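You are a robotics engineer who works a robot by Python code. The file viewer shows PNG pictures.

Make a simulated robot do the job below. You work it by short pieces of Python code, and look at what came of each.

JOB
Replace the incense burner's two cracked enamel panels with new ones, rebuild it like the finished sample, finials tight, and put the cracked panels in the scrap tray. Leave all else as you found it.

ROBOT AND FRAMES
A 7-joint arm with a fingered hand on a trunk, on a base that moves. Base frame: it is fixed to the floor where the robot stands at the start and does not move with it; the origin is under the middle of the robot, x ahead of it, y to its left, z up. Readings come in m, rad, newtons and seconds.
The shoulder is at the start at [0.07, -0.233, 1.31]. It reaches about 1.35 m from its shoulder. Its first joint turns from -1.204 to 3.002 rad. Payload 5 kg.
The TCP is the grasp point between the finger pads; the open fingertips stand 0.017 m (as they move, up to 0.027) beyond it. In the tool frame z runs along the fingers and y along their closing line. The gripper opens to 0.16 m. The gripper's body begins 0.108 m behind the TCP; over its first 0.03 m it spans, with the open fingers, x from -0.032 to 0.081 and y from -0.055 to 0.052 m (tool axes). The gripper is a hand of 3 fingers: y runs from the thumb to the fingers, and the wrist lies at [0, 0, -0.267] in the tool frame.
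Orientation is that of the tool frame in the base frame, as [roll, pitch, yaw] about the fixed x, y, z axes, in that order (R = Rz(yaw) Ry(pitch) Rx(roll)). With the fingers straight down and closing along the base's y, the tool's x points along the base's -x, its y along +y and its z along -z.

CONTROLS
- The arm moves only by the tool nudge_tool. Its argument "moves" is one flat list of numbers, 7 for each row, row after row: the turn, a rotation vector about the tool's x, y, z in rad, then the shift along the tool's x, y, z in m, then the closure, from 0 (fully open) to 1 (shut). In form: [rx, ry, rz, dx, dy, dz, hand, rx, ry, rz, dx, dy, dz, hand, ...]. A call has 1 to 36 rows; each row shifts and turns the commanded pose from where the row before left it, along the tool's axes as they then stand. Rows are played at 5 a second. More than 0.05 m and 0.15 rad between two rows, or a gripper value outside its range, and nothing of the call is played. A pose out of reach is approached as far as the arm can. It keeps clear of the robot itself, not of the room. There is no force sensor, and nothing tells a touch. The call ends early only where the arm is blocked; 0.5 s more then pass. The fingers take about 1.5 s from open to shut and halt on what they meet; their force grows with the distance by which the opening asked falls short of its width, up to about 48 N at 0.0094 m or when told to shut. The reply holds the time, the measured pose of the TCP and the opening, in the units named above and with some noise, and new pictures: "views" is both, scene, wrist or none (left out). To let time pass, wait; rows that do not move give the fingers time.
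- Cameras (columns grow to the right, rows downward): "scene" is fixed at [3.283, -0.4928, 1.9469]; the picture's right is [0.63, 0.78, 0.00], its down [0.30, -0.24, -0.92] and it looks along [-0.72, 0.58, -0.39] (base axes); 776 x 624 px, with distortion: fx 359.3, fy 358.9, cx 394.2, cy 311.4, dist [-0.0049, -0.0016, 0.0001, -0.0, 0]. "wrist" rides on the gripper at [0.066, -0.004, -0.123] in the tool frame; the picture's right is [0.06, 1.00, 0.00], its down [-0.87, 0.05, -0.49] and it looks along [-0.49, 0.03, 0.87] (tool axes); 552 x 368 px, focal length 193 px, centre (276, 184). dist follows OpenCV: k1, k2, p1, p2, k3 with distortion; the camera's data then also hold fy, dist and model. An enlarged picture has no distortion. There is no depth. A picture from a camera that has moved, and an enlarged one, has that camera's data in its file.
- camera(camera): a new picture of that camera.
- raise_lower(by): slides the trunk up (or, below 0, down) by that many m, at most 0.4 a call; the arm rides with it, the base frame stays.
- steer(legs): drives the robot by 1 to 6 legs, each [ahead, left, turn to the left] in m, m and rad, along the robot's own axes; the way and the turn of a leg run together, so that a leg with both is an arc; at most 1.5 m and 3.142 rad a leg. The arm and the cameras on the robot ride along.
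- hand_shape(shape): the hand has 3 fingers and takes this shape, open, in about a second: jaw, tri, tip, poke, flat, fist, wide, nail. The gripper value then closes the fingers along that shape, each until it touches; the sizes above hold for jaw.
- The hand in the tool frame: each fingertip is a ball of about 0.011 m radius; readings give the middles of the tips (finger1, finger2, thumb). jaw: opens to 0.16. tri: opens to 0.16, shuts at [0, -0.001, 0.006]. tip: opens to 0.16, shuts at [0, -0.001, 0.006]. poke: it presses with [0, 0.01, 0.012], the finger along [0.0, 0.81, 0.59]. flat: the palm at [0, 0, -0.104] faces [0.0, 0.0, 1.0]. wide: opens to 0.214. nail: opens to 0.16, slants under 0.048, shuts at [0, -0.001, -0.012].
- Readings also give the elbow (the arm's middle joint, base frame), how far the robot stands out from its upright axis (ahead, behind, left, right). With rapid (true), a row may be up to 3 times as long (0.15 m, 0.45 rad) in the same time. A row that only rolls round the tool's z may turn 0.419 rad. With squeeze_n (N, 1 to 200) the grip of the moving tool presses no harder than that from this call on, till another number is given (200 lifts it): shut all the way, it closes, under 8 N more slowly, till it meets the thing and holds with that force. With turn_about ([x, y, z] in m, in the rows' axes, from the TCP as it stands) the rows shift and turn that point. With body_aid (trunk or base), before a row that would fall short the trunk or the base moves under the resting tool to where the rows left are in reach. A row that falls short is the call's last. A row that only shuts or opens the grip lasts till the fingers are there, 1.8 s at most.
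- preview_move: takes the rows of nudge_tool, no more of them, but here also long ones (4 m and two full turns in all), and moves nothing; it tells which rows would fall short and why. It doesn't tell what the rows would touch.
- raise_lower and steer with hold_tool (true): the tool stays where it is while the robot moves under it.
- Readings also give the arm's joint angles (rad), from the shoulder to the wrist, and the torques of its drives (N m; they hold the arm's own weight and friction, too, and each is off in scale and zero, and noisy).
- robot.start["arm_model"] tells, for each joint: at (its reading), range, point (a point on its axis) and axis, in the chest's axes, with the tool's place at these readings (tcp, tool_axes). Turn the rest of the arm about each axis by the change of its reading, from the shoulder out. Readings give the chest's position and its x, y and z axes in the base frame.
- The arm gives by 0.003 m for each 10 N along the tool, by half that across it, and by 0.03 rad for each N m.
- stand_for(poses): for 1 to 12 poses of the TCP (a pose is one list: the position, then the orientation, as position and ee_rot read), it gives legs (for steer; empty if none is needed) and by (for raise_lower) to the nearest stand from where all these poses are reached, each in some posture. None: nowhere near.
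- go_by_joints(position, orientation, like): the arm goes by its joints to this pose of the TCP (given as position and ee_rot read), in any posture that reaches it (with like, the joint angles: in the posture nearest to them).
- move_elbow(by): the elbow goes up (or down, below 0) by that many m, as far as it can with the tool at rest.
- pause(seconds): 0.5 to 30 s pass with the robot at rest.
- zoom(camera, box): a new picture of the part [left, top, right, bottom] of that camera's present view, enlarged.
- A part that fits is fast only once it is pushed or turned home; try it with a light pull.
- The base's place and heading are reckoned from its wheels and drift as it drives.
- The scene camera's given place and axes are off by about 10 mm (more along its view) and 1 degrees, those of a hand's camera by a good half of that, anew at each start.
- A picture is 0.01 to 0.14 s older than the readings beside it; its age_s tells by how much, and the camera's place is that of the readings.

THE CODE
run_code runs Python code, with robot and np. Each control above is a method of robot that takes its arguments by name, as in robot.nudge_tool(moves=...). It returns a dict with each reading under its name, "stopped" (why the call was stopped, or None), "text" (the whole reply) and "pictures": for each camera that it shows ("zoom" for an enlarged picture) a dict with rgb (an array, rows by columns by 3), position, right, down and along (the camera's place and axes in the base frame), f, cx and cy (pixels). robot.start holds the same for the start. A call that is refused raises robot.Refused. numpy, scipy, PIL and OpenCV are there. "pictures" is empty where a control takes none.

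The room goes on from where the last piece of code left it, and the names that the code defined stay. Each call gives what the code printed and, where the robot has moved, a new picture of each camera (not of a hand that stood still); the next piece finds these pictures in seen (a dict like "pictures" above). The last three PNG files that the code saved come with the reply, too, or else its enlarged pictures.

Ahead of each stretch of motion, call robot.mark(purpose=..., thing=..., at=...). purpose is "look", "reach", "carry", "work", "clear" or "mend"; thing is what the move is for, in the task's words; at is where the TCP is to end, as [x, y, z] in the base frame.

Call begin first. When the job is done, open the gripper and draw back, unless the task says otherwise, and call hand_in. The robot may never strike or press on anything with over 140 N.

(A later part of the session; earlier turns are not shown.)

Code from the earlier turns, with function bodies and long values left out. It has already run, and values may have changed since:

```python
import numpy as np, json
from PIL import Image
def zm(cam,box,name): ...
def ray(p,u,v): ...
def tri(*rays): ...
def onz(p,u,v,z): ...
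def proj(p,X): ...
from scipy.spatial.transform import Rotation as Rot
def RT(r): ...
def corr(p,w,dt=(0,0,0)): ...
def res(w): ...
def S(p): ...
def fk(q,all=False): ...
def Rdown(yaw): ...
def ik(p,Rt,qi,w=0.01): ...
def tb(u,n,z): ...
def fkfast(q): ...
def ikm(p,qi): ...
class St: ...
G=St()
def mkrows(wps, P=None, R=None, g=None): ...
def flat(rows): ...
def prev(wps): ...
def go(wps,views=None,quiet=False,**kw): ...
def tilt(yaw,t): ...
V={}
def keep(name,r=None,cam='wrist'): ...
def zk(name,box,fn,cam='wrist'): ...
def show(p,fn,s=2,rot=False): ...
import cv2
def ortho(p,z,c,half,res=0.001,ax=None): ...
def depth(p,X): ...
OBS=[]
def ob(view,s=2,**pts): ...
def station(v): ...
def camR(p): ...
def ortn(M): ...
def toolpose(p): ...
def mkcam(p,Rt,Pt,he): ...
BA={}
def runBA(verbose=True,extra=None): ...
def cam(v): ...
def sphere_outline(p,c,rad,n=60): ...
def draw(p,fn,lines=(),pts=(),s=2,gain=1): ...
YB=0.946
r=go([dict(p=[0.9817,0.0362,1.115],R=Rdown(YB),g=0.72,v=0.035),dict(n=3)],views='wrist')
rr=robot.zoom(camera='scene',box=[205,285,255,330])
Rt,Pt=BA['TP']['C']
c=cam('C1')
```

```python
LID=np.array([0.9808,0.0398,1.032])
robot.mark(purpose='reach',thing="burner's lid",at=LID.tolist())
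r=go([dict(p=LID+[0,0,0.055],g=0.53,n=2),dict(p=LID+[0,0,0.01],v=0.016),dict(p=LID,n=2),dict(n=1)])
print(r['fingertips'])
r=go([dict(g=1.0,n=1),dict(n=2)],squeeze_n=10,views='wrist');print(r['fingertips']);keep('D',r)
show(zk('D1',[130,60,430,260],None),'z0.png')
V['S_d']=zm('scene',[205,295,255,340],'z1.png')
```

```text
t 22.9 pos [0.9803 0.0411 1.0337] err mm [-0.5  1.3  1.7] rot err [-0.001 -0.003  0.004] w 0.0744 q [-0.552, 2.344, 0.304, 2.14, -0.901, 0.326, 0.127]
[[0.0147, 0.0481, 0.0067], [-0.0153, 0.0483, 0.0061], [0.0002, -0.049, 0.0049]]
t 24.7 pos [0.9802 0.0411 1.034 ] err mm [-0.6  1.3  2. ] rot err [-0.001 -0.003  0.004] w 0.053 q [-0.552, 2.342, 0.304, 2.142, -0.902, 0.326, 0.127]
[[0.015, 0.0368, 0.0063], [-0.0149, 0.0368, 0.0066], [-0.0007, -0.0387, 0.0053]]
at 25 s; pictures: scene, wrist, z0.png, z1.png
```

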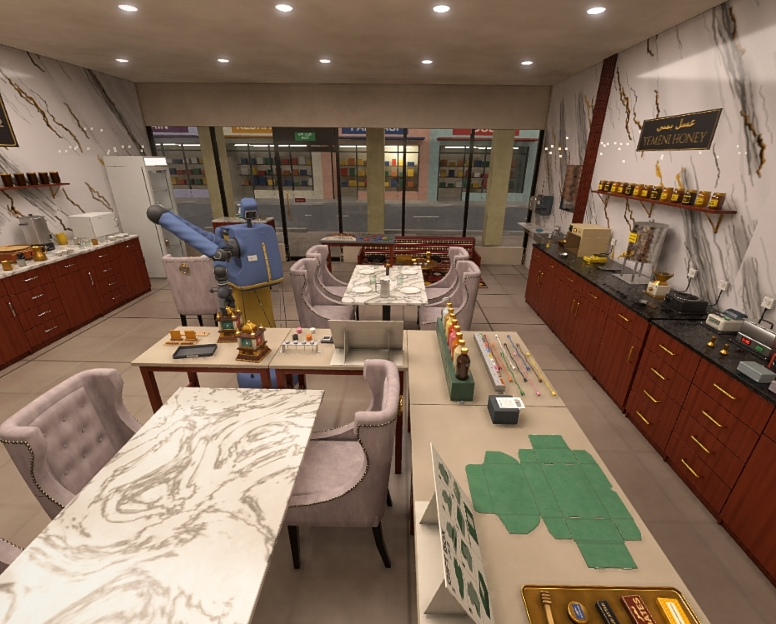

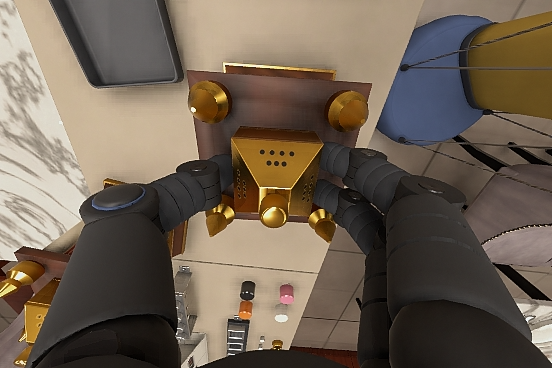

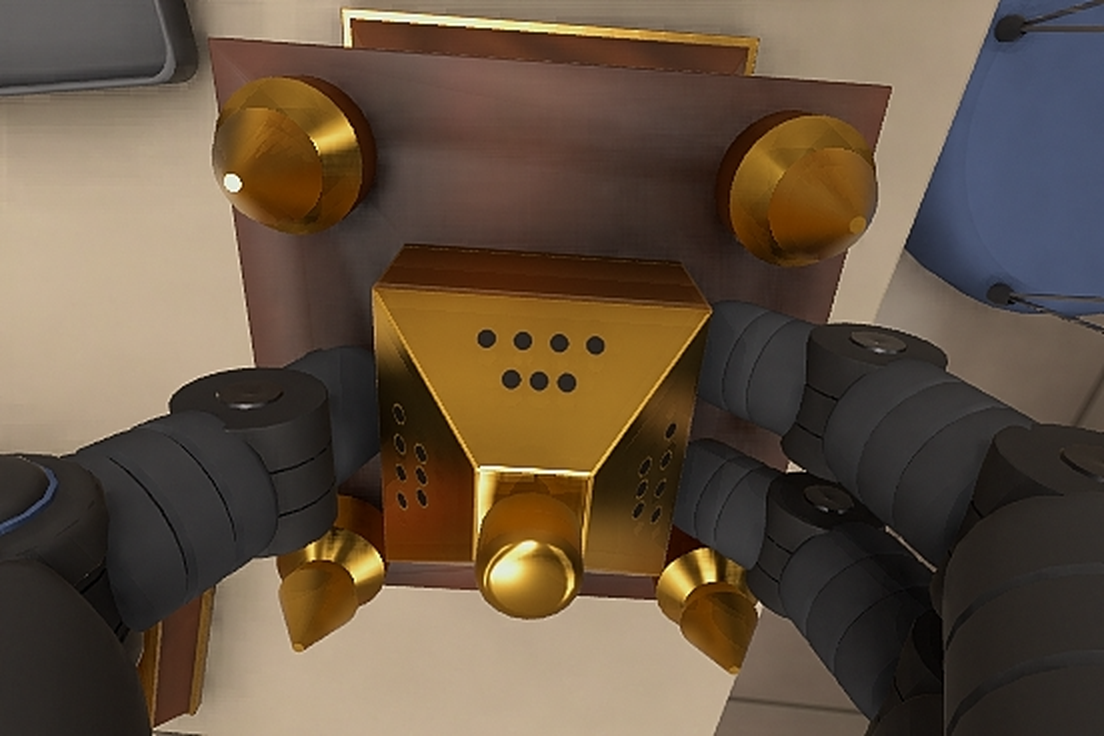

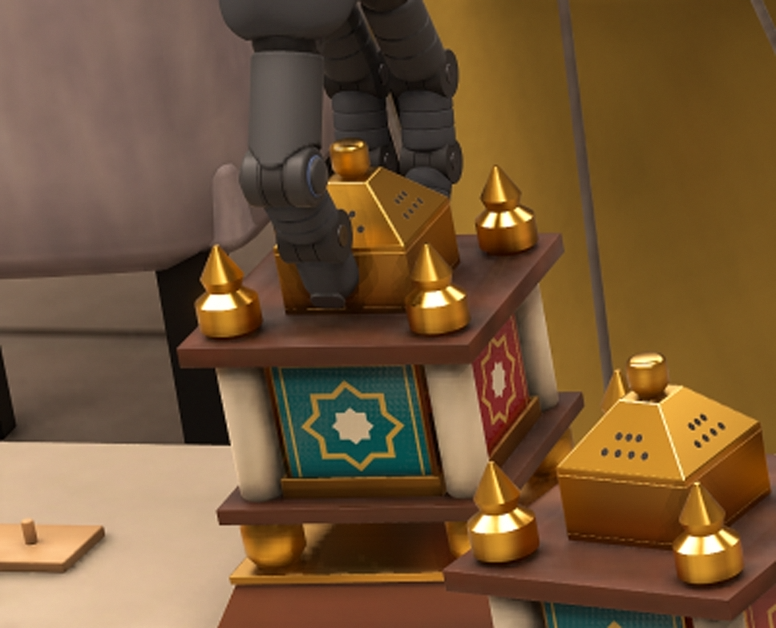

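```python
ob('D1',roofPM=(208,39),roofMM=(891,87),tipPM=(233,183),tipMM=(858,225),tipPP=(298,647),tipMP=(735,669),basePMb=(343,9),baseMMb=(760,39),domePM=(374,287),domeMM=(710,310),domePP=(385,560))
OBS[:]=[o for o in OBS if not(o[0]=='C1' and o[1]=='domeMP')]
def resync(dP,dw):
    G.P=G.P+np.array(dP);G.R=Rot.from_rotvec(dw).as_matrix()@G.R
resync([-0.0004,0.0011,0.0019],[-0.001,-0.003,0.004])
LIDP,LIDR=G.P.copy(),G.R.copy()
robot.mark(purpose='carry',thing="burner's lid",at=(LIDP+[0,0,0.008]).tolist())
r=go([dict(p=LIDP+[0,0,0.008],n=2),dict(n=1)],views='wrist');print(r['fingertips'],r['joint torques'])
V['S_e']=zm('scene',[205,295,255,340],'z1.png')
```

```text
t 25.7 pos [0.9807 0.0403 1.0408] err mm [ 0.3 -0.6 -1.1] rot err [-0.    -0.001 -0.   ] w 0.0528 q [-0.538, 2.346, 0.304, 2.142, -0.908, 0.339, 0.127]
[[0.014, 0.0371, 0.0076], [-0.0147, 0.0367, 0.007], [-0.0007, -0.0387, 0.0053]] [31.38, 25.28, 13.53, -6.36, -0.05, -0.15, 0.04]
at 26 s; pictures: scene, wrist, z1.png
```

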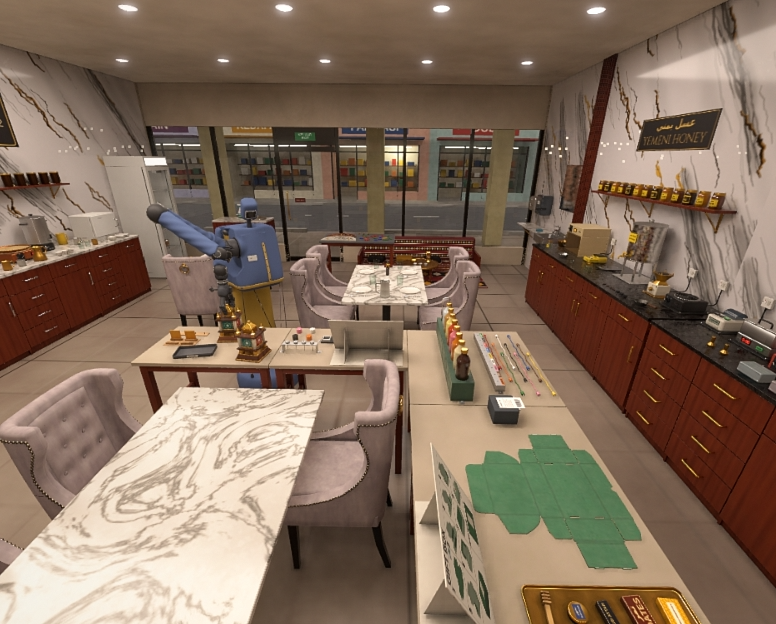

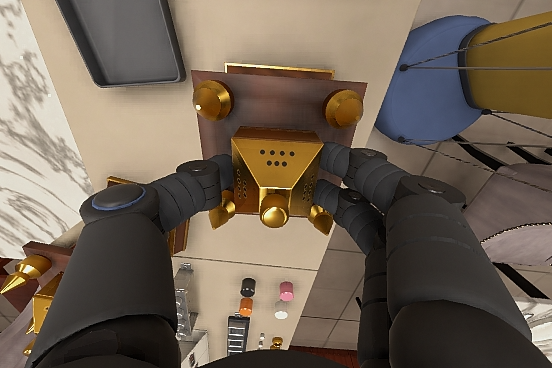

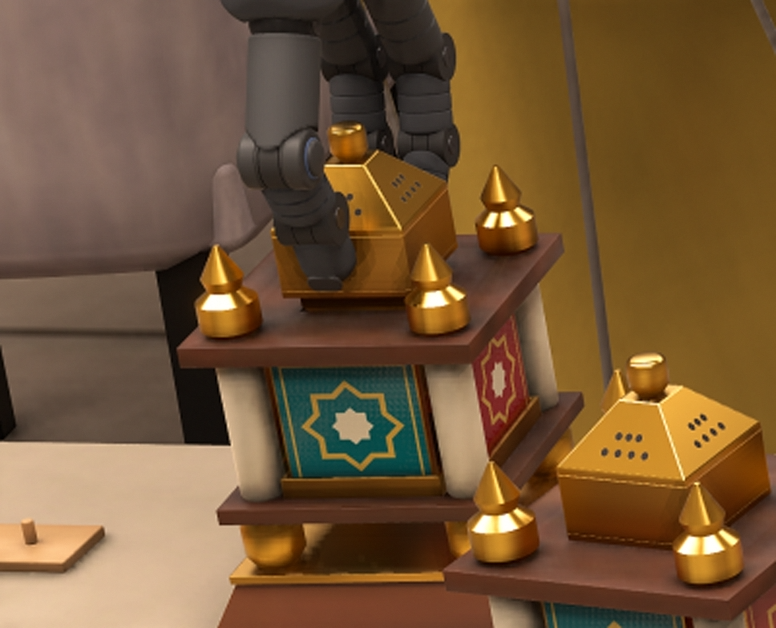

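```python
def flow(pts,R1=None,g1=None,vmax=0.04,v0=0.008,v1=0.005,acc=0.010,rad=0.035,rspan=(0.0,1.0),gspan=(0.0,1.0),roll=None,P=None,R=None,g=None,wmax=0.14):
    """rounded path through pts with smooth speed; turning and opening happen on the way (spans are shares of its length)"""
    P=G.P if P is None else P;R=G.R if R is None else R;g=G.g if g is None else g
    pts=[np.array(P,float)]+[np.array(p,float) for p in pts];C=[pts[0]]
    for i in range(1,len(pts)-1):
        a,b,c=pts[i-1:i+2];rr=rad[i-1] if hasattr(rad,'__len__') else rad
        r1=min(rr,np.linalg.norm(a-b)*(1 if i==1 else .5));r2=min(rr,np.linalg.norm(c-b)*(1 if i==len(pts)-2 else .5))
        p1=b+(a-b)/np.linalg.norm(a-b)*r1;p2=b+(c-b)/np.linalg.norm(c-b)*r2
        for t in np.linspace(0,1,12): C.append((1-t)**2*p1+2*t*(1-t)*b+t*t*p2)
    C.append(pts[-1]);C=np.array(C);s=np.r_[0,np.cumsum(np.linalg.norm(np.diff(C,axis=0),axis=1))];Ltot=s[-1]
    if roll is not None: rv=np.array([0,0,roll])
    else: rv=Rot.from_matrix(R.T@(R if R1 is None else R1)).as_rotvec()
    ang=np.linalg.norm(rv);g1=g if g1 is None else g1
    x=np.linspace(0,Ltot,600);v=np.minimum(vmax,np.minimum(np.sqrt(v0**2+2*acc*x),np.sqrt(v1**2+2*acc*(Ltot-x))))
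    sp=lambda sp_,x: np.clip((x/Ltot-sp_[0])/(sp_[1]-sp_[0]),0,1)
    if ang>1e-6:
        vr=wmax*0.97*Ltot*(rspan[1]-rspan[0])/ang
        m=(x/Ltot>=rspan[0]-.01)&(x/Ltot<=rspan[1]+.01);v[m]=np.minimum(v[m],vr)
        for i in range(1,600): v[i]=min(v[i],np.sqrt(v[i-1]**2+2*acc*(x[1]-x[0])))
        for i in range(598,-1,-1): v[i]=min(v[i],np.sqrt(v[i+1]**2+2*acc*(x[1]-x[0])))
    T=np.r_[0,np.cumsum(np.diff(x)/((v[1:]+v[:-1])/2))];n=int(np.ceil(T[-1]))
    out=[]
    for xi in np.interp(np.arange(1,n+1)/n*T[-1],T,x):
        out.append(dict(p=np.array([np.interp(xi,s,C[:,k]) for k in range(3)]),R=R@Rot.from_rotvec(rv*sp(rspan,xi)).as_matrix(),g=g+(g1-g)*sp(gspan,xi),n=1))
    return out
LIDT=np.array([0.9248,-0.0943,0.8786])
robot.mark(purpose='carry',thing="burner's lid",at=LIDT.tolist())
w=flow([[LIDP[0],LIDP[1],1.125],[LIDT[0],LIDT[1],1.125],LIDT+[0,0,0.003]],rad=0.04)+[dict(p=LIDT,n=1),dict(n=1)]
print(len(w));x=prev(w)
if not x['would fall short'] or x['would fall short'].startswith('no'):
    r=go(w,views='wrist');print(r['fingertips'],r['joint torques']);keep('E',r)
    V['S_g']=zm('scene',[185,305,245,355],'z1.png')
```

```text
16
16 every row is in reach
fingertips at the last pose, as now bent (base frame): [[0.885, -0.085, 0.871], [0.903, -0.06, 0.871], [0.956, -0.117, 0.874]]
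Traceback (most recent call last):
  File "code26", line 31, in <module>
    if not x['would fall short'] or x['would fall short'].startswith('no'):
           ~^^^^^^^^^^^^^^^^^^^^
KeyError: 'would fall short'
at 26 s; pictures: scene, wrist
```

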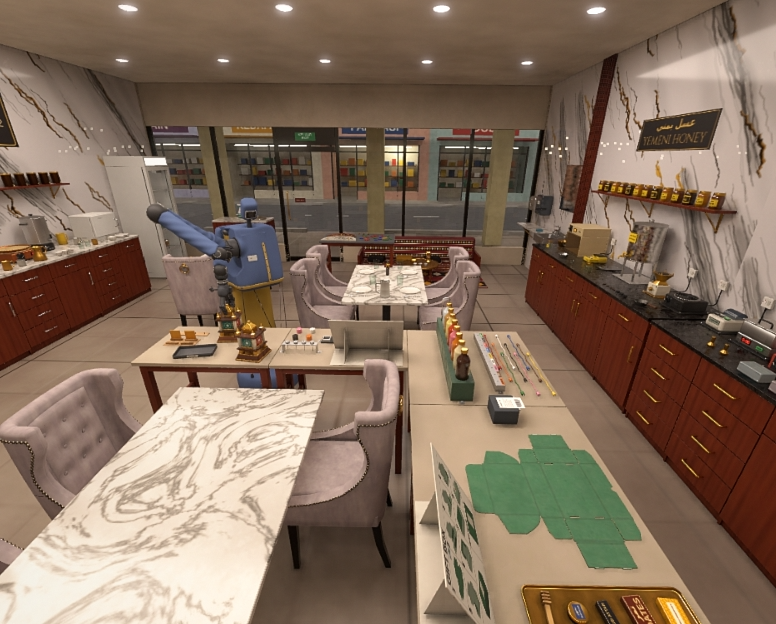

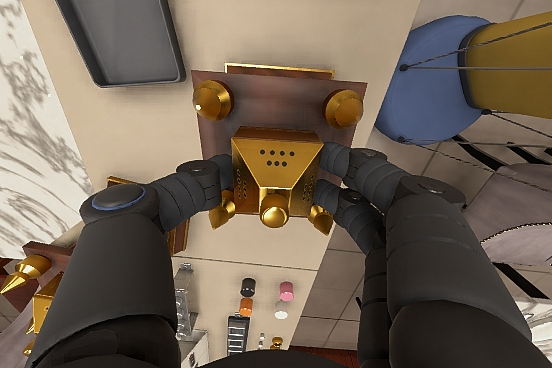

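```python
def ok(w):
    rows,*_=mkrows(w)
    if len(rows)>36: rows=rows[:36]
    x=robot.preview_move(moves=flat(rows))
    if 'would fall short' in x: print(x['text']);return False
    return True
r=go(w,views='wrist');print(r['fingertips'],r['joint torques']);keep('E',r)
V['S_g']=zm('scene',[185,305,245,355],'z1.png')
```

```text
t 29.1 pos [ 0.9256 -0.094   0.8824] err mm [0.8 0.3 3.8] rot err [-0.    -0.001 -0.   ] w 0.0527 q [-0.618, 2.098, 0.087, 2.086, -0.857, 0.091, -0.15]
[[0.014, 0.0371, 0.0076], [-0.0147, 0.0367, 0.007], [0.0004, -0.0383, 0.0059]] [24.97, 28.88, 10.43, -1.87, 0.16, -0.53, -0.05]
at 29 s; pictures: scene, wrist, z1.png
```

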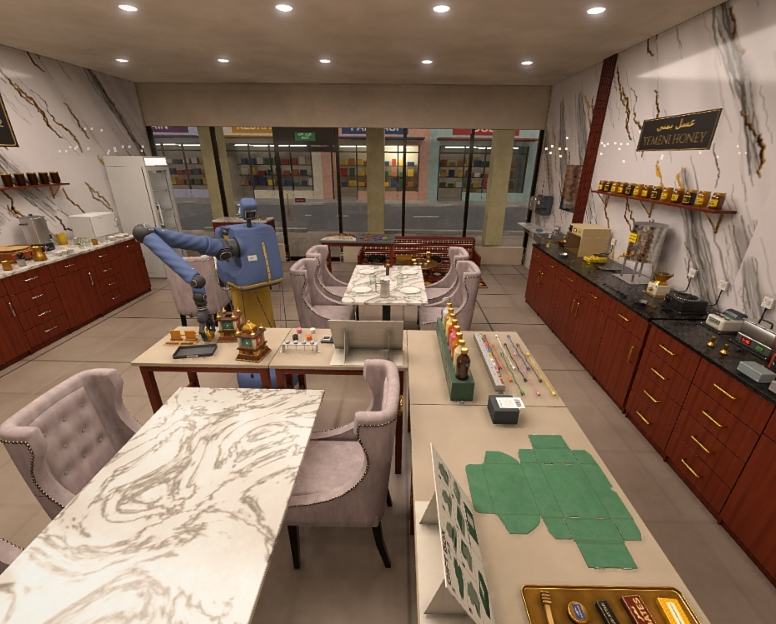

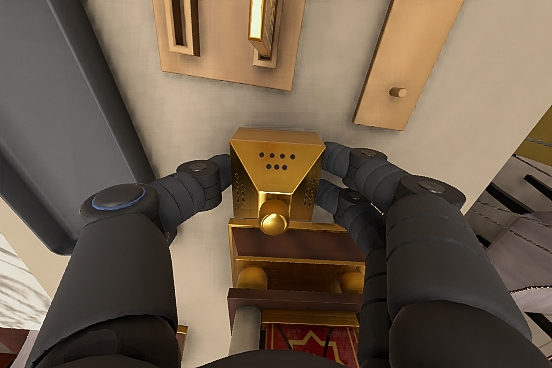

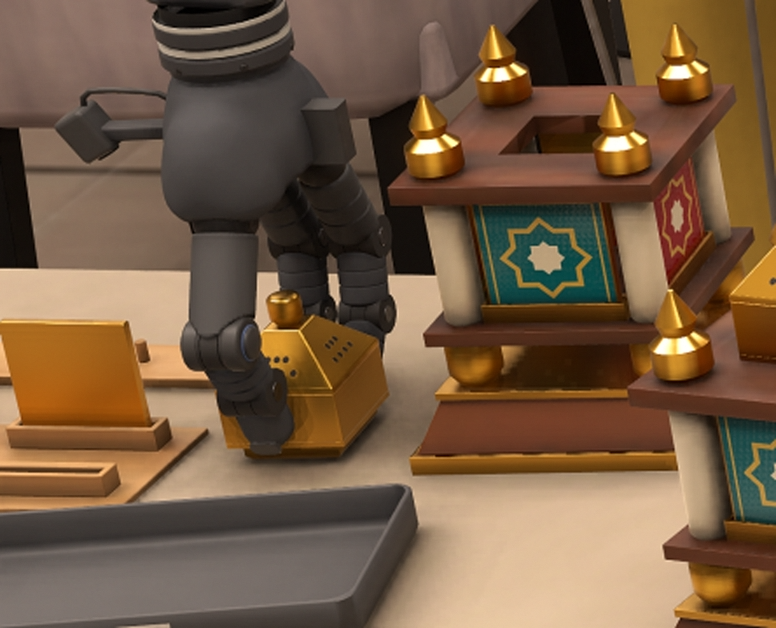

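```python
show(zk('E1',[140,0,470,220],None),'z0.png')
robot.mark(purpose='clear',thing="burner's lid",at=(LIDT+[0,0,0.005]).tolist())
LIDT=LIDT+[0,0,0.005]
r=go([dict(p=LIDT,g=1.0,n=1),dict(g=0.53,n=1)]);print(r['fingertips'],r['joint torques'])
X=BA['X'];FIN={k:X['tip'+k][:2]+[0.0006,0.0008] for k in('MM','PM','MP','PP')}
YC=0.0021
def finpose(xy,z,psi):
    R=Rdown(psi);return np.array([xy[0],xy[1],z])-R@np.array([0,YC,0]),R
p1,R1=finpose(FIN['MM'],1.075,-1.65)
robot.mark(purpose='reach',thing='finial',at=finpose(FIN['MM'],1.024,-1.65)[0].tolist())
w=flow([[LIDT[0],LIDT[1],1.11],[p1[0],p1[1],1.11],p1],R1=R1,g1=0.75,rad=0.03,rspan=(0.5,0.97),gspan=(0.3,0.8),wmax=0.35,v0=0.01)+[dict(n=2)]
print(len(w),ok(w))
try:
    r=go(w,views='wrist')
except robot.Refused as e:
    print('refused',e)
    r=go(w,views='wrist',rapid=True)
keep('F',r);print(r['fingertips'],r['joint torques'])
show(zk('F1',[130,60,430,260],None),'z1.png')
```

```text
t 30.3 pos [ 0.9223 -0.0938  0.8819] err mm [-2.5  0.5 -1.7] rot err [-0.    -0.001 -0.   ] w 0.074 q [-0.611, 2.096, 0.082, 2.091, -0.86, 0.091, -0.15]
[[0.0153, 0.048, 0.0073], [-0.0151, 0.0481, 0.0075], [-0.0009, -0.0488, 0.0054]] [26.59, 30.73, 11.12, -2.92, -0.23, 0.02, 0.15]
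16 True
refused row 7 steps farther than a row can; nothing moved
t 34.0 pos [0.9141 0.0302 1.0745] err mm [-0.5  0.5 -0.5] rot err [ 0.001  0.004 -0.003] w 0.0411 q [-0.429, 2.166, 0.396, 2.26, -1.141, 0.34, 2.716]
[[0.0153, 0.0313, 0.0061], [-0.0153, 0.0291, 0.0065], [-0.0005, -0.0323, 0.0047]] [24.59, 29.35, 13.98, -4.9, -0.12, -0.29, 0.01]
at 34 s; pictures: scene, wrist, z0.png, z1.png
```

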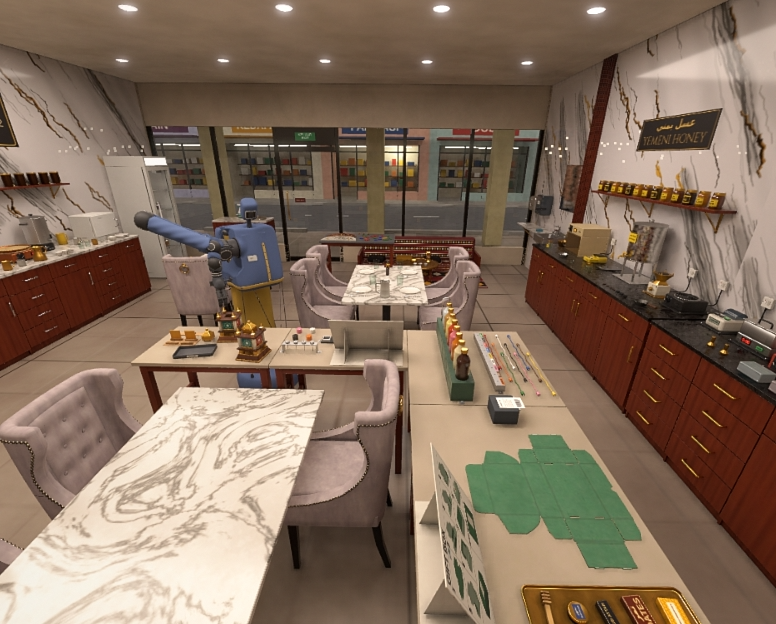

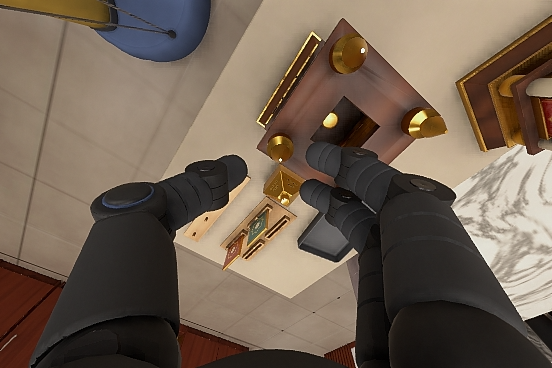

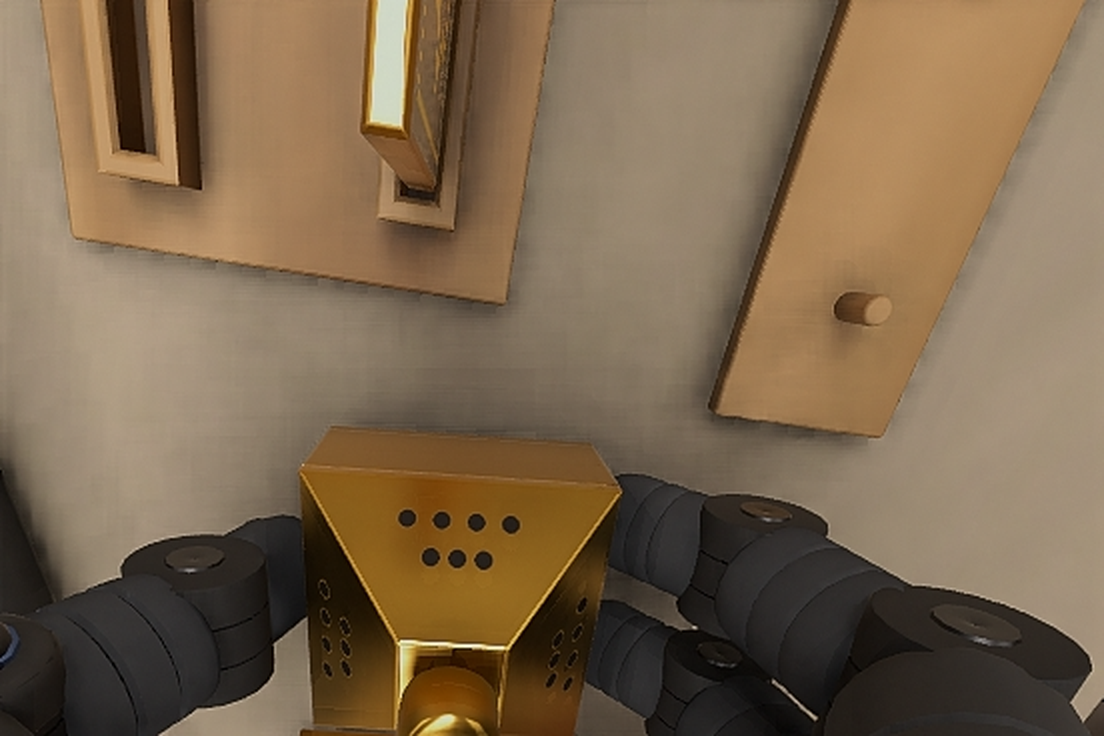

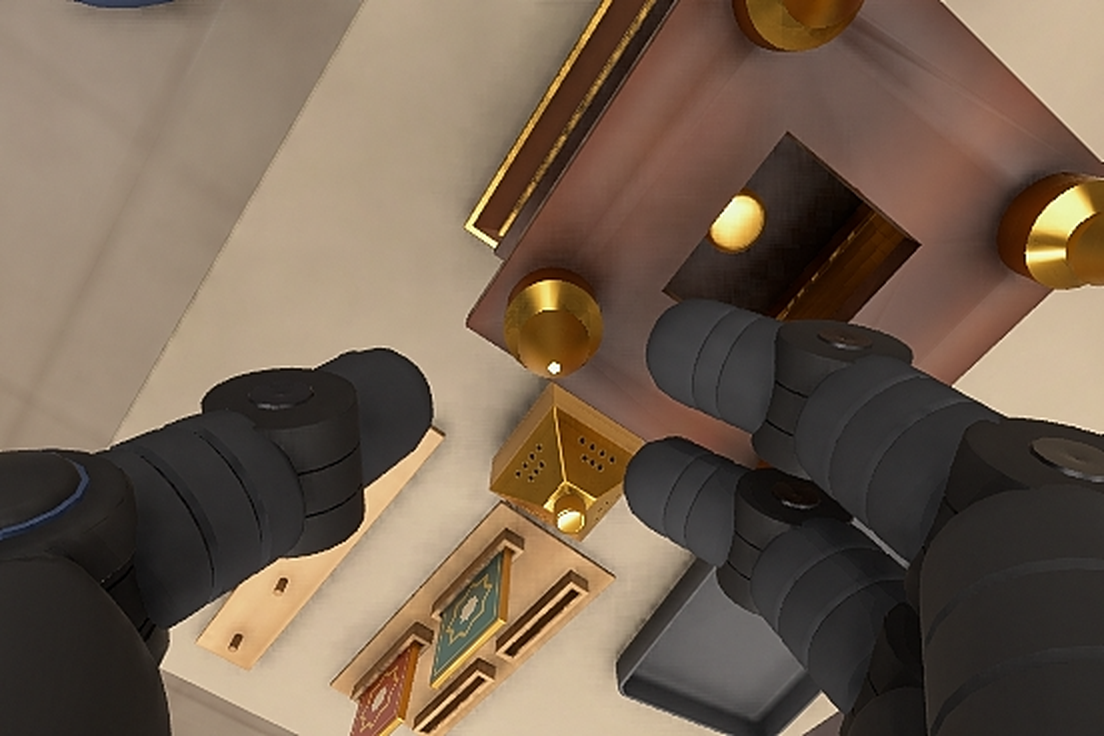

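```python
show(zk('F2',[240,5,465,155],None),'z0.png')
show(zk('F3',[165,165,325,272],None),'z1.png')
show(zk('F4',[234,115,326,176],None),'z2.png')
```

```text
at 34 s; pictures: z0.png, z1.png, z2.png
```

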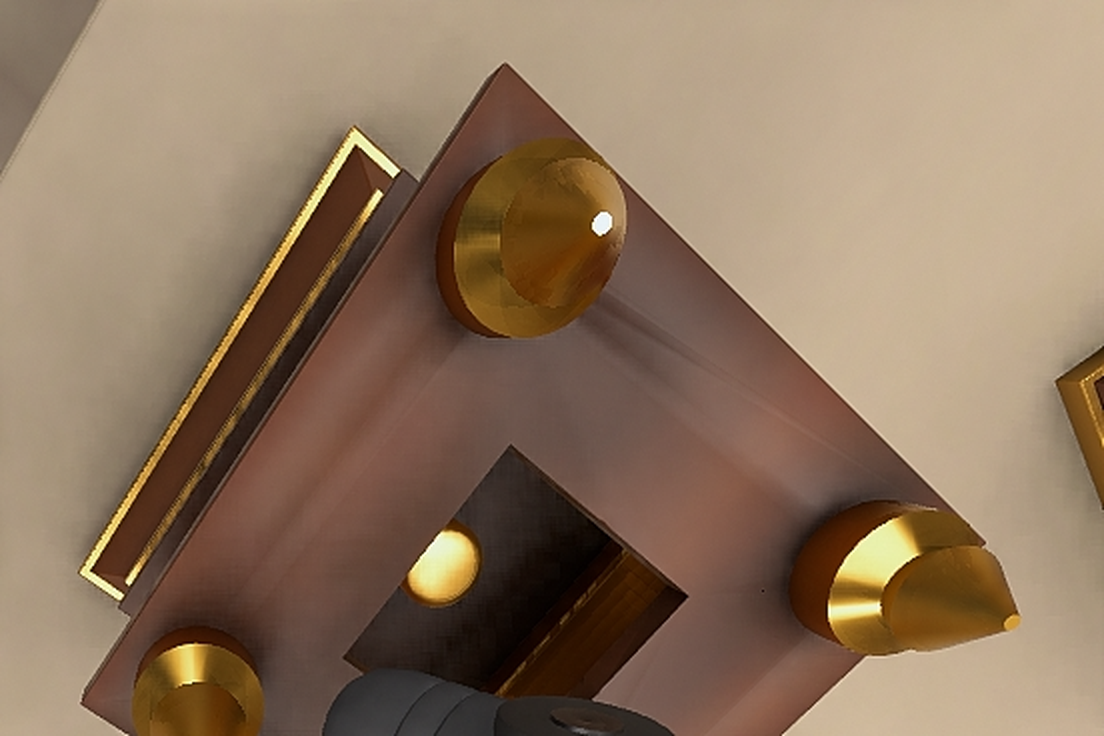

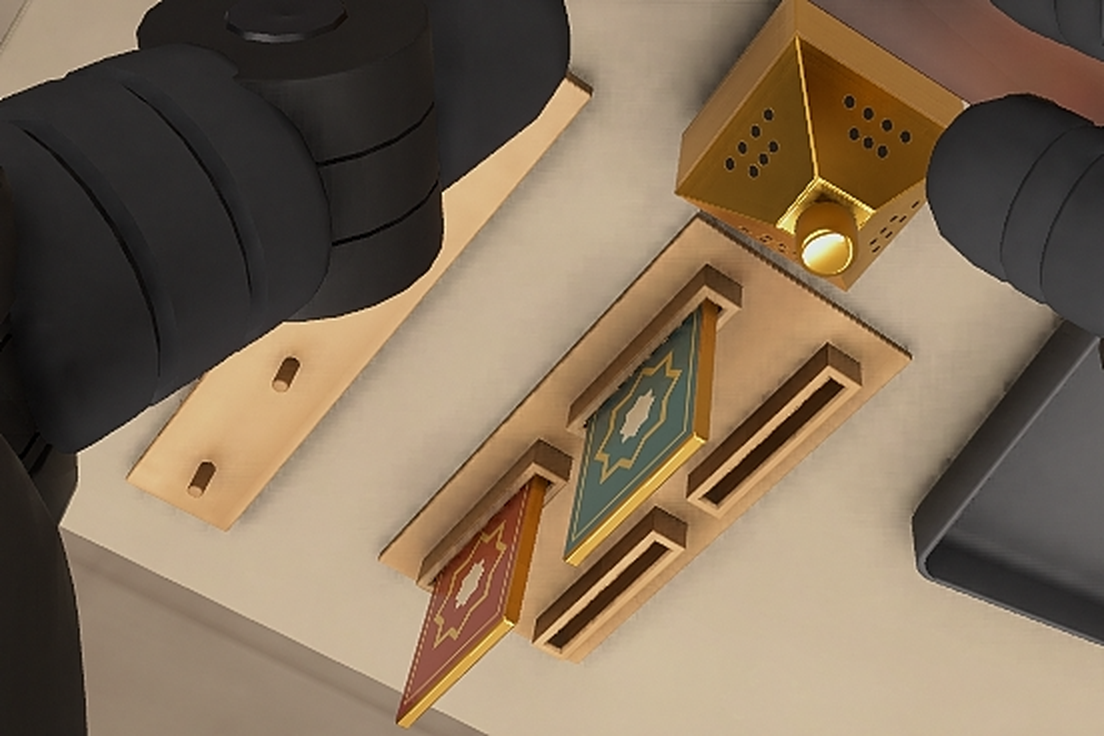

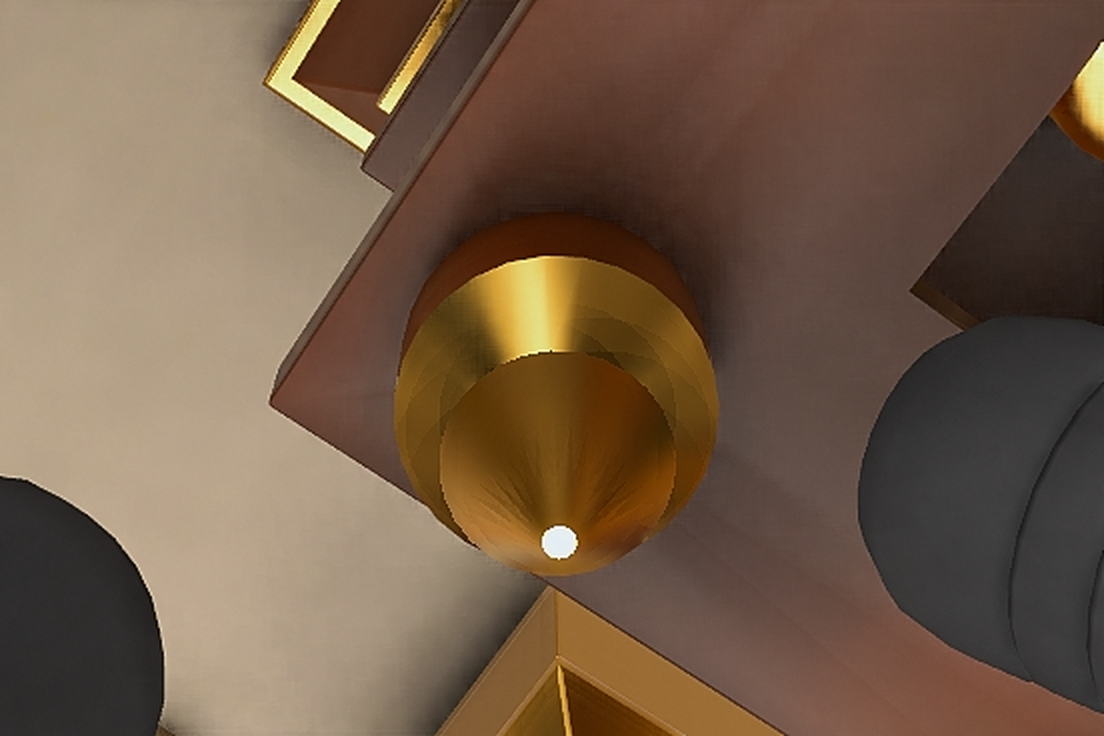

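```python
ob('F2',tipMP=(602,223),tipPP=(1012,622),roofMP=(506,64))
ob('F4',tipMM=(559.5,542),roofMM=(271,403))
ob('F3',peg1=(197,490),peg2=(281,386),pbD=(591,95),pbA=(228,532),pbB=(127,481),rkC=(699,217),rkD=(911,358),rkB=(379,560),rkA=(577,662),tealB=(565,559),tealA=(577,566),tealC=(695,434),redC=(504,619),redA=(407,727))
ob('E1',peg4=(877,310),pbC=(882,437),pbD=(717,415),rkC=(506,304),rkD=(74,238),tealC=(408,137))
runBA()
Rt,Pt=BA['TP']['F'];print(Pt,Rt.T@(BA['X']['tipMM']-Pt),G.P)
c=cam('F1');r=G.last
draw(c,'z1.png',[sphere_outline(c,Pt+Rt@np.array(t),0.011) for t in r['fingertips']],[proj(c,BA['X'][k]) for k in BA['X']],gain=1.3)
```

```text
he [ 0.0051 -0.0035 -0.0025 -0.0032  0.0008  0.003  -0.0008] 
 sd [0.0013 0.0012 0.0021 0.0005 0.0005 0.0045 0.002 ] 
scene [ 0.0079 -0.0117 -0.0028  0.0058  0.0206 -0.0014] rms 0.6032410286961716
  big ('D1', 'baseMMb') [-3.0099 -0.7134]
A [ 0.      0.0001 -0.0006  0.0001 -0.     -0.0002]
B [ 0.0005 -0.0003  0.0007  0.0003  0.0007  0.0002]
C [-0.0012 -0.0001  0.0002 -0.0001 -0.0003  0.0001]
D [ 0.      0.0001  0.0005  0.0001 -0.0005 -0.0002]
E [ 0.0004 -0.0001  0.0004 -0.0004  0.0001 -0.0006]
F [-0.0002 -0.0001 -0.0011 -0.0001 -0.      0.0006]
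baseMMb [0.8773 0.0248 0.8489] [0.6 0.6 4.3]
basePMb [ 1.0011 -0.063   0.8473] [0.6 0.6 4.3]
domeMM [0.9423 0.0346 1.0367] [0.4 0.4 4.3]
domeMP [0.9767 0.0825 1.0349] [1.  1.  4.4]
domePM [0.9891 0.0013 1.0364] [0.5 0.4 4.4]
domePP [1.0228 0.0482 1.0363] [1.1 1.  4.8]
knob [0.9825 0.0415 1.0746] [0.5 0.5 4.4]
pbA [ 0.7123 -0.2651  0.8534] [0.9 0.9 4.2]
pbB [ 0.6821 -0.2402  0.8533] [0.9 0.8 4.2]
pbC [ 0.8289 -0.0644  0.8529] [0.6 0.6 4.2]
pbD [ 0.859  -0.089   0.8527] [0.5 0.5 4.2]
peg1 [ 0.7128 -0.2339  0.8644] [0.9 0.8 4.2]
peg2 [ 0.751  -0.1883  0.8645] [0.8 0.7 4.2]
peg3 [ 0.7899 -0.1417  0.8629] [0.7 0.6 4.2]
peg4 [ 0.8279 -0.0959  0.8632] [0.6 0.6 4.2]
redA [ 0.7921 -0.282   0.9216] [0.9 0.8 4.2]
redC [ 0.8292 -0.2311  0.9213] [0.7 0.7 4.2]
rkA [ 0.8322 -0.3397  0.8509] [1.  1.  4.2]
rkB [ 0.7638 -0.2825  0.8511] [0.9 0.9 4.2]
rkC [ 0.8883 -0.1334  0.8503] [0.6 0.6 4.2]
rkD [ 0.9567 -0.19    0.8512] [0.7 0.7 4.2]
roofMM [0.8936 0.0268 1.003 ] [0.4 0.4 4.3]
roofMP [0.9677 0.1305 1.0028] [0.5 0.5 4.4]
roofPM [ 0.9978 -0.0472  1.0022] [0.5 0.5 4.3]
tealA [ 0.853  -0.2096  0.9211] [0.7 0.6 4.2]
tealB [ 0.8497 -0.2067  0.9209] [0.7 0.6 4.2]
tealC [ 0.8903 -0.1583  0.921 ] [0.6 0.6 4.2]
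tipMM [0.9183 0.0309 1.0451] [0.4 0.4 4.3]
tipMP [0.9716 0.1059 1.0451] [0.5 0.5 4.4]
tipPM [ 0.9932 -0.0225  1.0454] [0.5 0.4 4.4]
tipPP [1.0466 0.0524 1.0452] [0.6 0.5 4.4]
[0.9144 0.0307 1.0758] [0.0005 0.004  0.0307] [0.9146 0.0297 1.075 ]
at 34 s; pictures: z1.png
```

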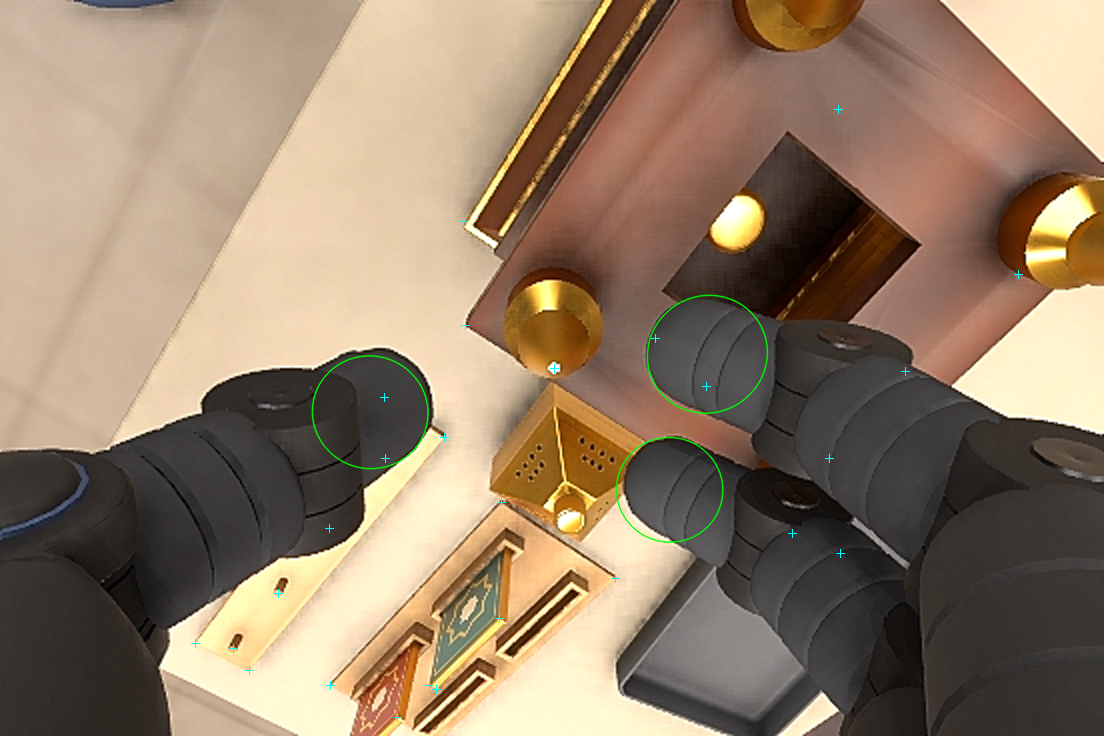

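```python
V['S_h']=robot.zoom(camera='scene',box=[208,295,250,329])['pictures']['zoom'];c=cam('S_h');Rt,Pt=BA['TP']['F']
draw(c,'z0.png',[sphere_outline(c,Pt+Rt@np.array(t),0.011) for t in r['fingertips']],[proj(c,BA['X'][k]) for k in BA['X'] if k[:3] in('tip','roo')],s=1.5,gain=1.3)
c=cam('S_c');Rt,Pt=BA['TP']['C'];ft=[[0.0149,0.0321,0.0060],[-0.0153,0.0322,0.0060],[-0.0002,-0.0333,0.0051]]
draw(c,'z1.png',[sphere_outline(c,Pt+Rt@np.array(t),0.011) for t in ft],[proj(c,BA['X'][k]) for k in BA['X'] if k[:3] in('tip','roo')],s=1.5,gain=1.3)
print(c['f'],V['S_h']['f'])
```

```text
5005.7 5516.5
at 34 s; pictures: z0.png, z1.png
```

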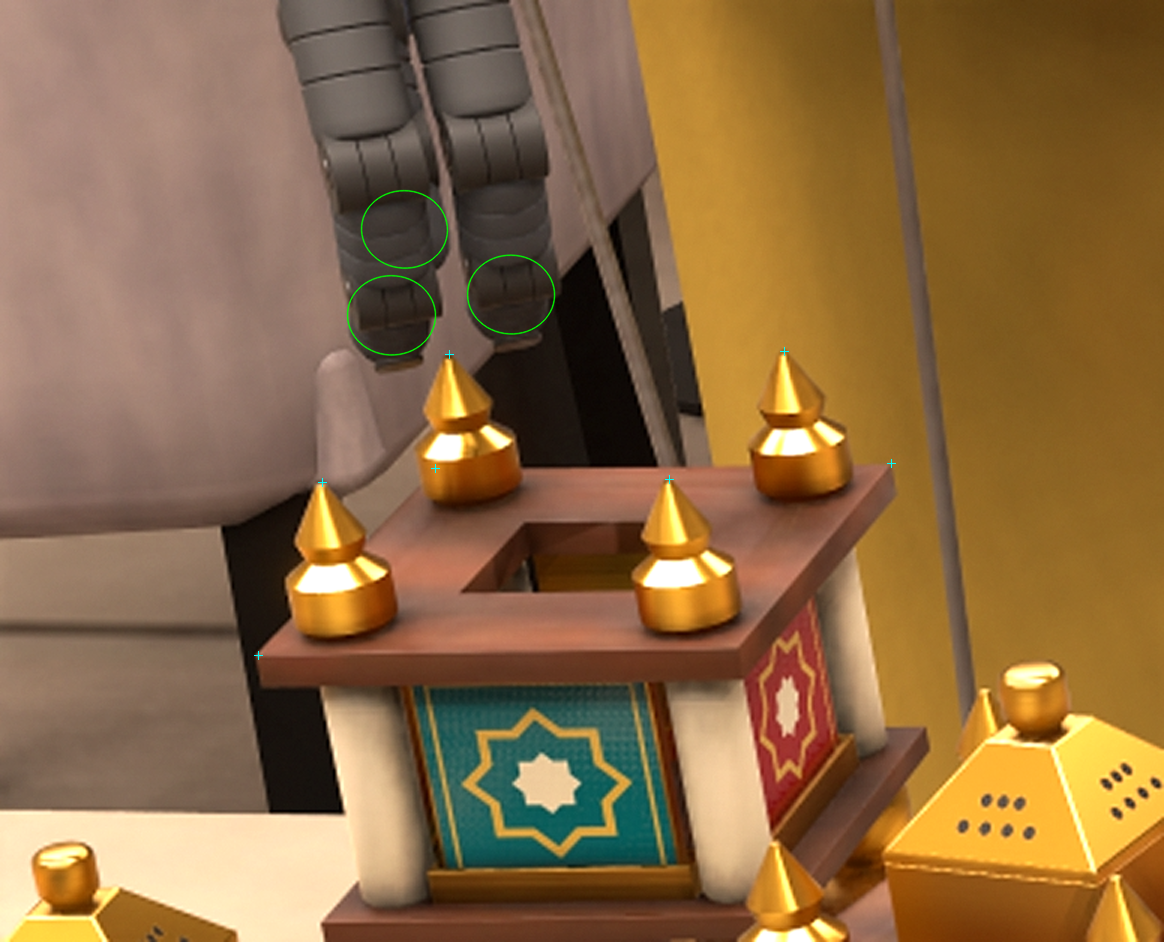

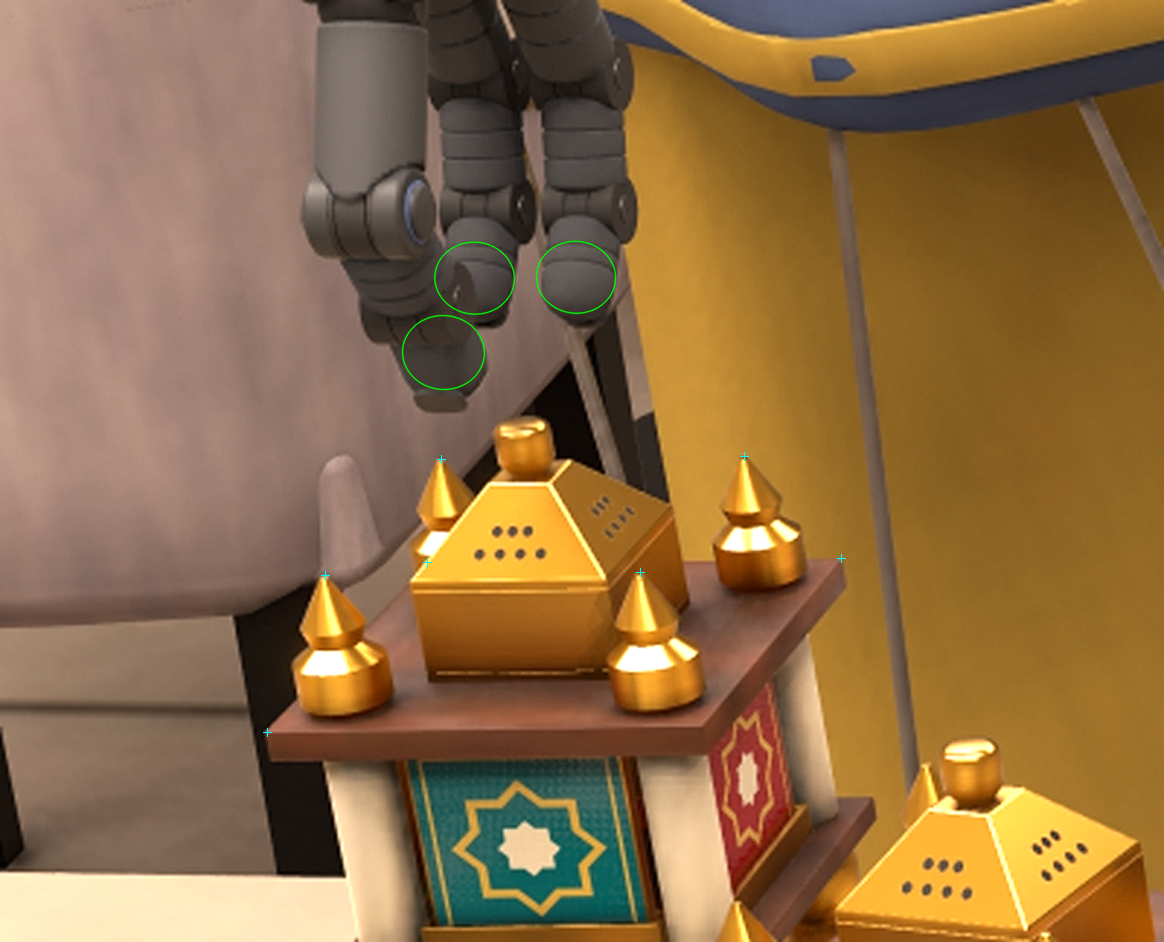

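```python
EXTRA=lambda X,he: np.r_[(he[5]-0.0)/0.0004]
runBA(False,EXTRA);X=BA['X'];print(BA['he']);
for k in X:
    if k[:3] in('tip','roo','peg','bas'): print(k,X[k])
def circ(c,xy,z,rad,n=60):
    t=np.linspace(0,2*np.pi,n);return proj(c,np.c_[xy[0]+rad*np.cos(t),xy[1]+rad*np.sin(t),np.full(n,z)])
c=cam('F4');ZR=np.mean([X[k][2] for k in X if k[:4]=='roof']);print(ZR)
draw(c,'z0.png',[circ(c,X['tipMM'],ZR,0.013),circ(c,X['tipMM'],ZR+0.015,0.013)])
c=cam('A4')
draw(c,'z1.png',[circ(c,X[k],ZR+dz,0.013) for k in('tipMM','tipPM','tipMP') for dz in(0,0.015)])
```

```text
[ 0.0051 -0.0035 -0.0023 -0.0032  0.0008  0.     -0.0007]
baseMMb [0.8772 0.0249 0.8517]
basePMb [ 1.0011 -0.0631  0.8501]
peg1 [ 0.7126 -0.234   0.8672]
peg2 [ 0.7508 -0.1884  0.8672]
peg3 [ 0.7897 -0.1418  0.8656]
peg4 [ 0.8278 -0.0959  0.8659]
roofMM [0.8936 0.0268 1.0059]
roofMP [0.9677 0.1305 1.0057]
roofPM [ 0.9978 -0.0473  1.0051]
tipMM [0.9183 0.0309 1.0479]
tipMP [0.9716 0.1059 1.048 ]
tipPM [ 0.9932 -0.0226  1.0483]
tipPP [1.0466 0.0524 1.0481]
1.0055472822911602
at 34 s; pictures: z0.png, z1.png
```

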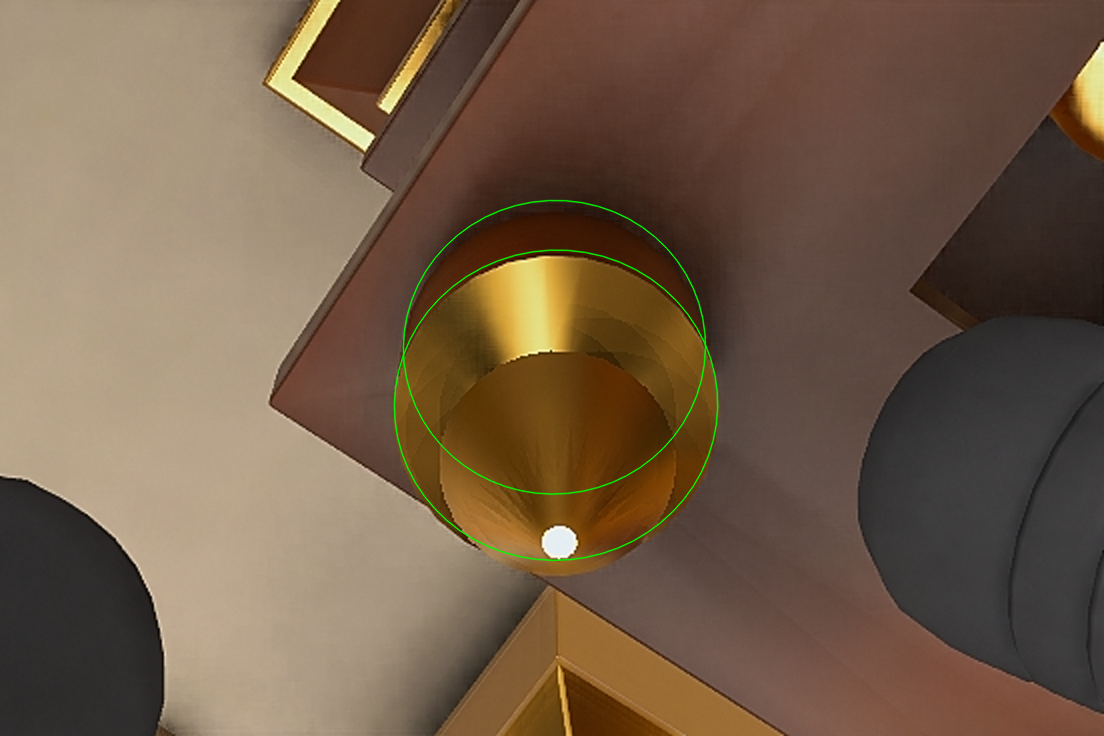

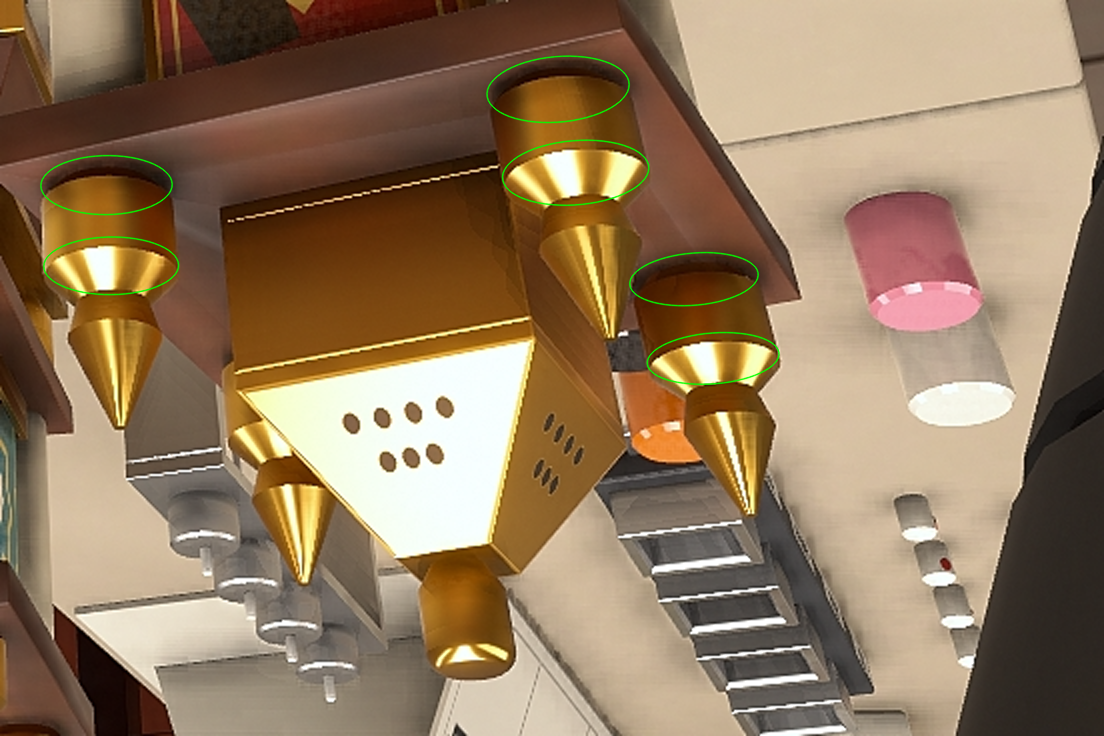

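```python
FIN={k:X['tip'+k][:2].copy() for k in('MM','PM','MP','PP')}
resync([-0.0003,0.0005,0],[0.0005,0.0015,-0.0015])
ZG=1.0240
def twist(xy,z0,z1,psi0,psi1,wmax=0.36,w0=0.12):
    tot=psi1-psi0;x=np.linspace(0,abs(tot),400);v=np.minimum(wmax,np.sqrt(w0**2+2*0.1*np.minimum(x,abs(tot)-x)))
    T=np.r_[0,np.cumsum(np.diff(x)/((v[1:]+v[:-1])/2))];n=int(np.ceil(T[-1]));out=[]
    for xi in np.interp(np.arange(1,n+1)/n*T[-1],T,x):
        s_=xi/abs(tot);p,R=finpose(xy,z0+(z1-z0)*s_,psi0+tot*s_);out.append(dict(p=p,R=R,n=1))
    return out
p1,R1=finpose(FIN['MM'],ZG,-1.8)
r=go(flow([p1],R1=R1,g1=0.76,vmax=0.02,v0=0.008,v1=0.003,acc=0.006,rspan=(0,0.6))+[dict(n=1)])
r=go([dict(g=1.0,n=1)],squeeze_n=25,views='wrist');print(r['fingertips'],r['joint torques']);keep('G',r)
show(zk('G1',[170,100,386,244],None),'z0.png')
V['S_i']=zm('scene',[208,300,250,334],'z1.png')
```

```text
t 35.2 pos [0.9175 0.0305 1.0254] err mm [ 1.3 -0.9  1.4] rot err [-0.    -0.002 -0.006] w 0.04 q [-0.525, 2.157, 0.387, 2.264, -1.086, 0.244, 2.876]
t 36.7 pos [0.9162 0.0294 1.0251] err mm [-0.  -2.   1.1] rot err [-0.    -0.002 -0.006] w 0.0138 q [-0.524, 2.157, 0.386, 2.26, -1.089, 0.244, 2.873]
[[0.0151, 0.0195, 0.007], [-0.0145, 0.0135, 0.007], [0.0002, -0.0231, 0.0056]] [24.67, 27.9, 13.57, -2.81, 2.22, 0.49, 0.04]
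at 37 s; pictures: scene, wrist, z0.png, z1.png
```

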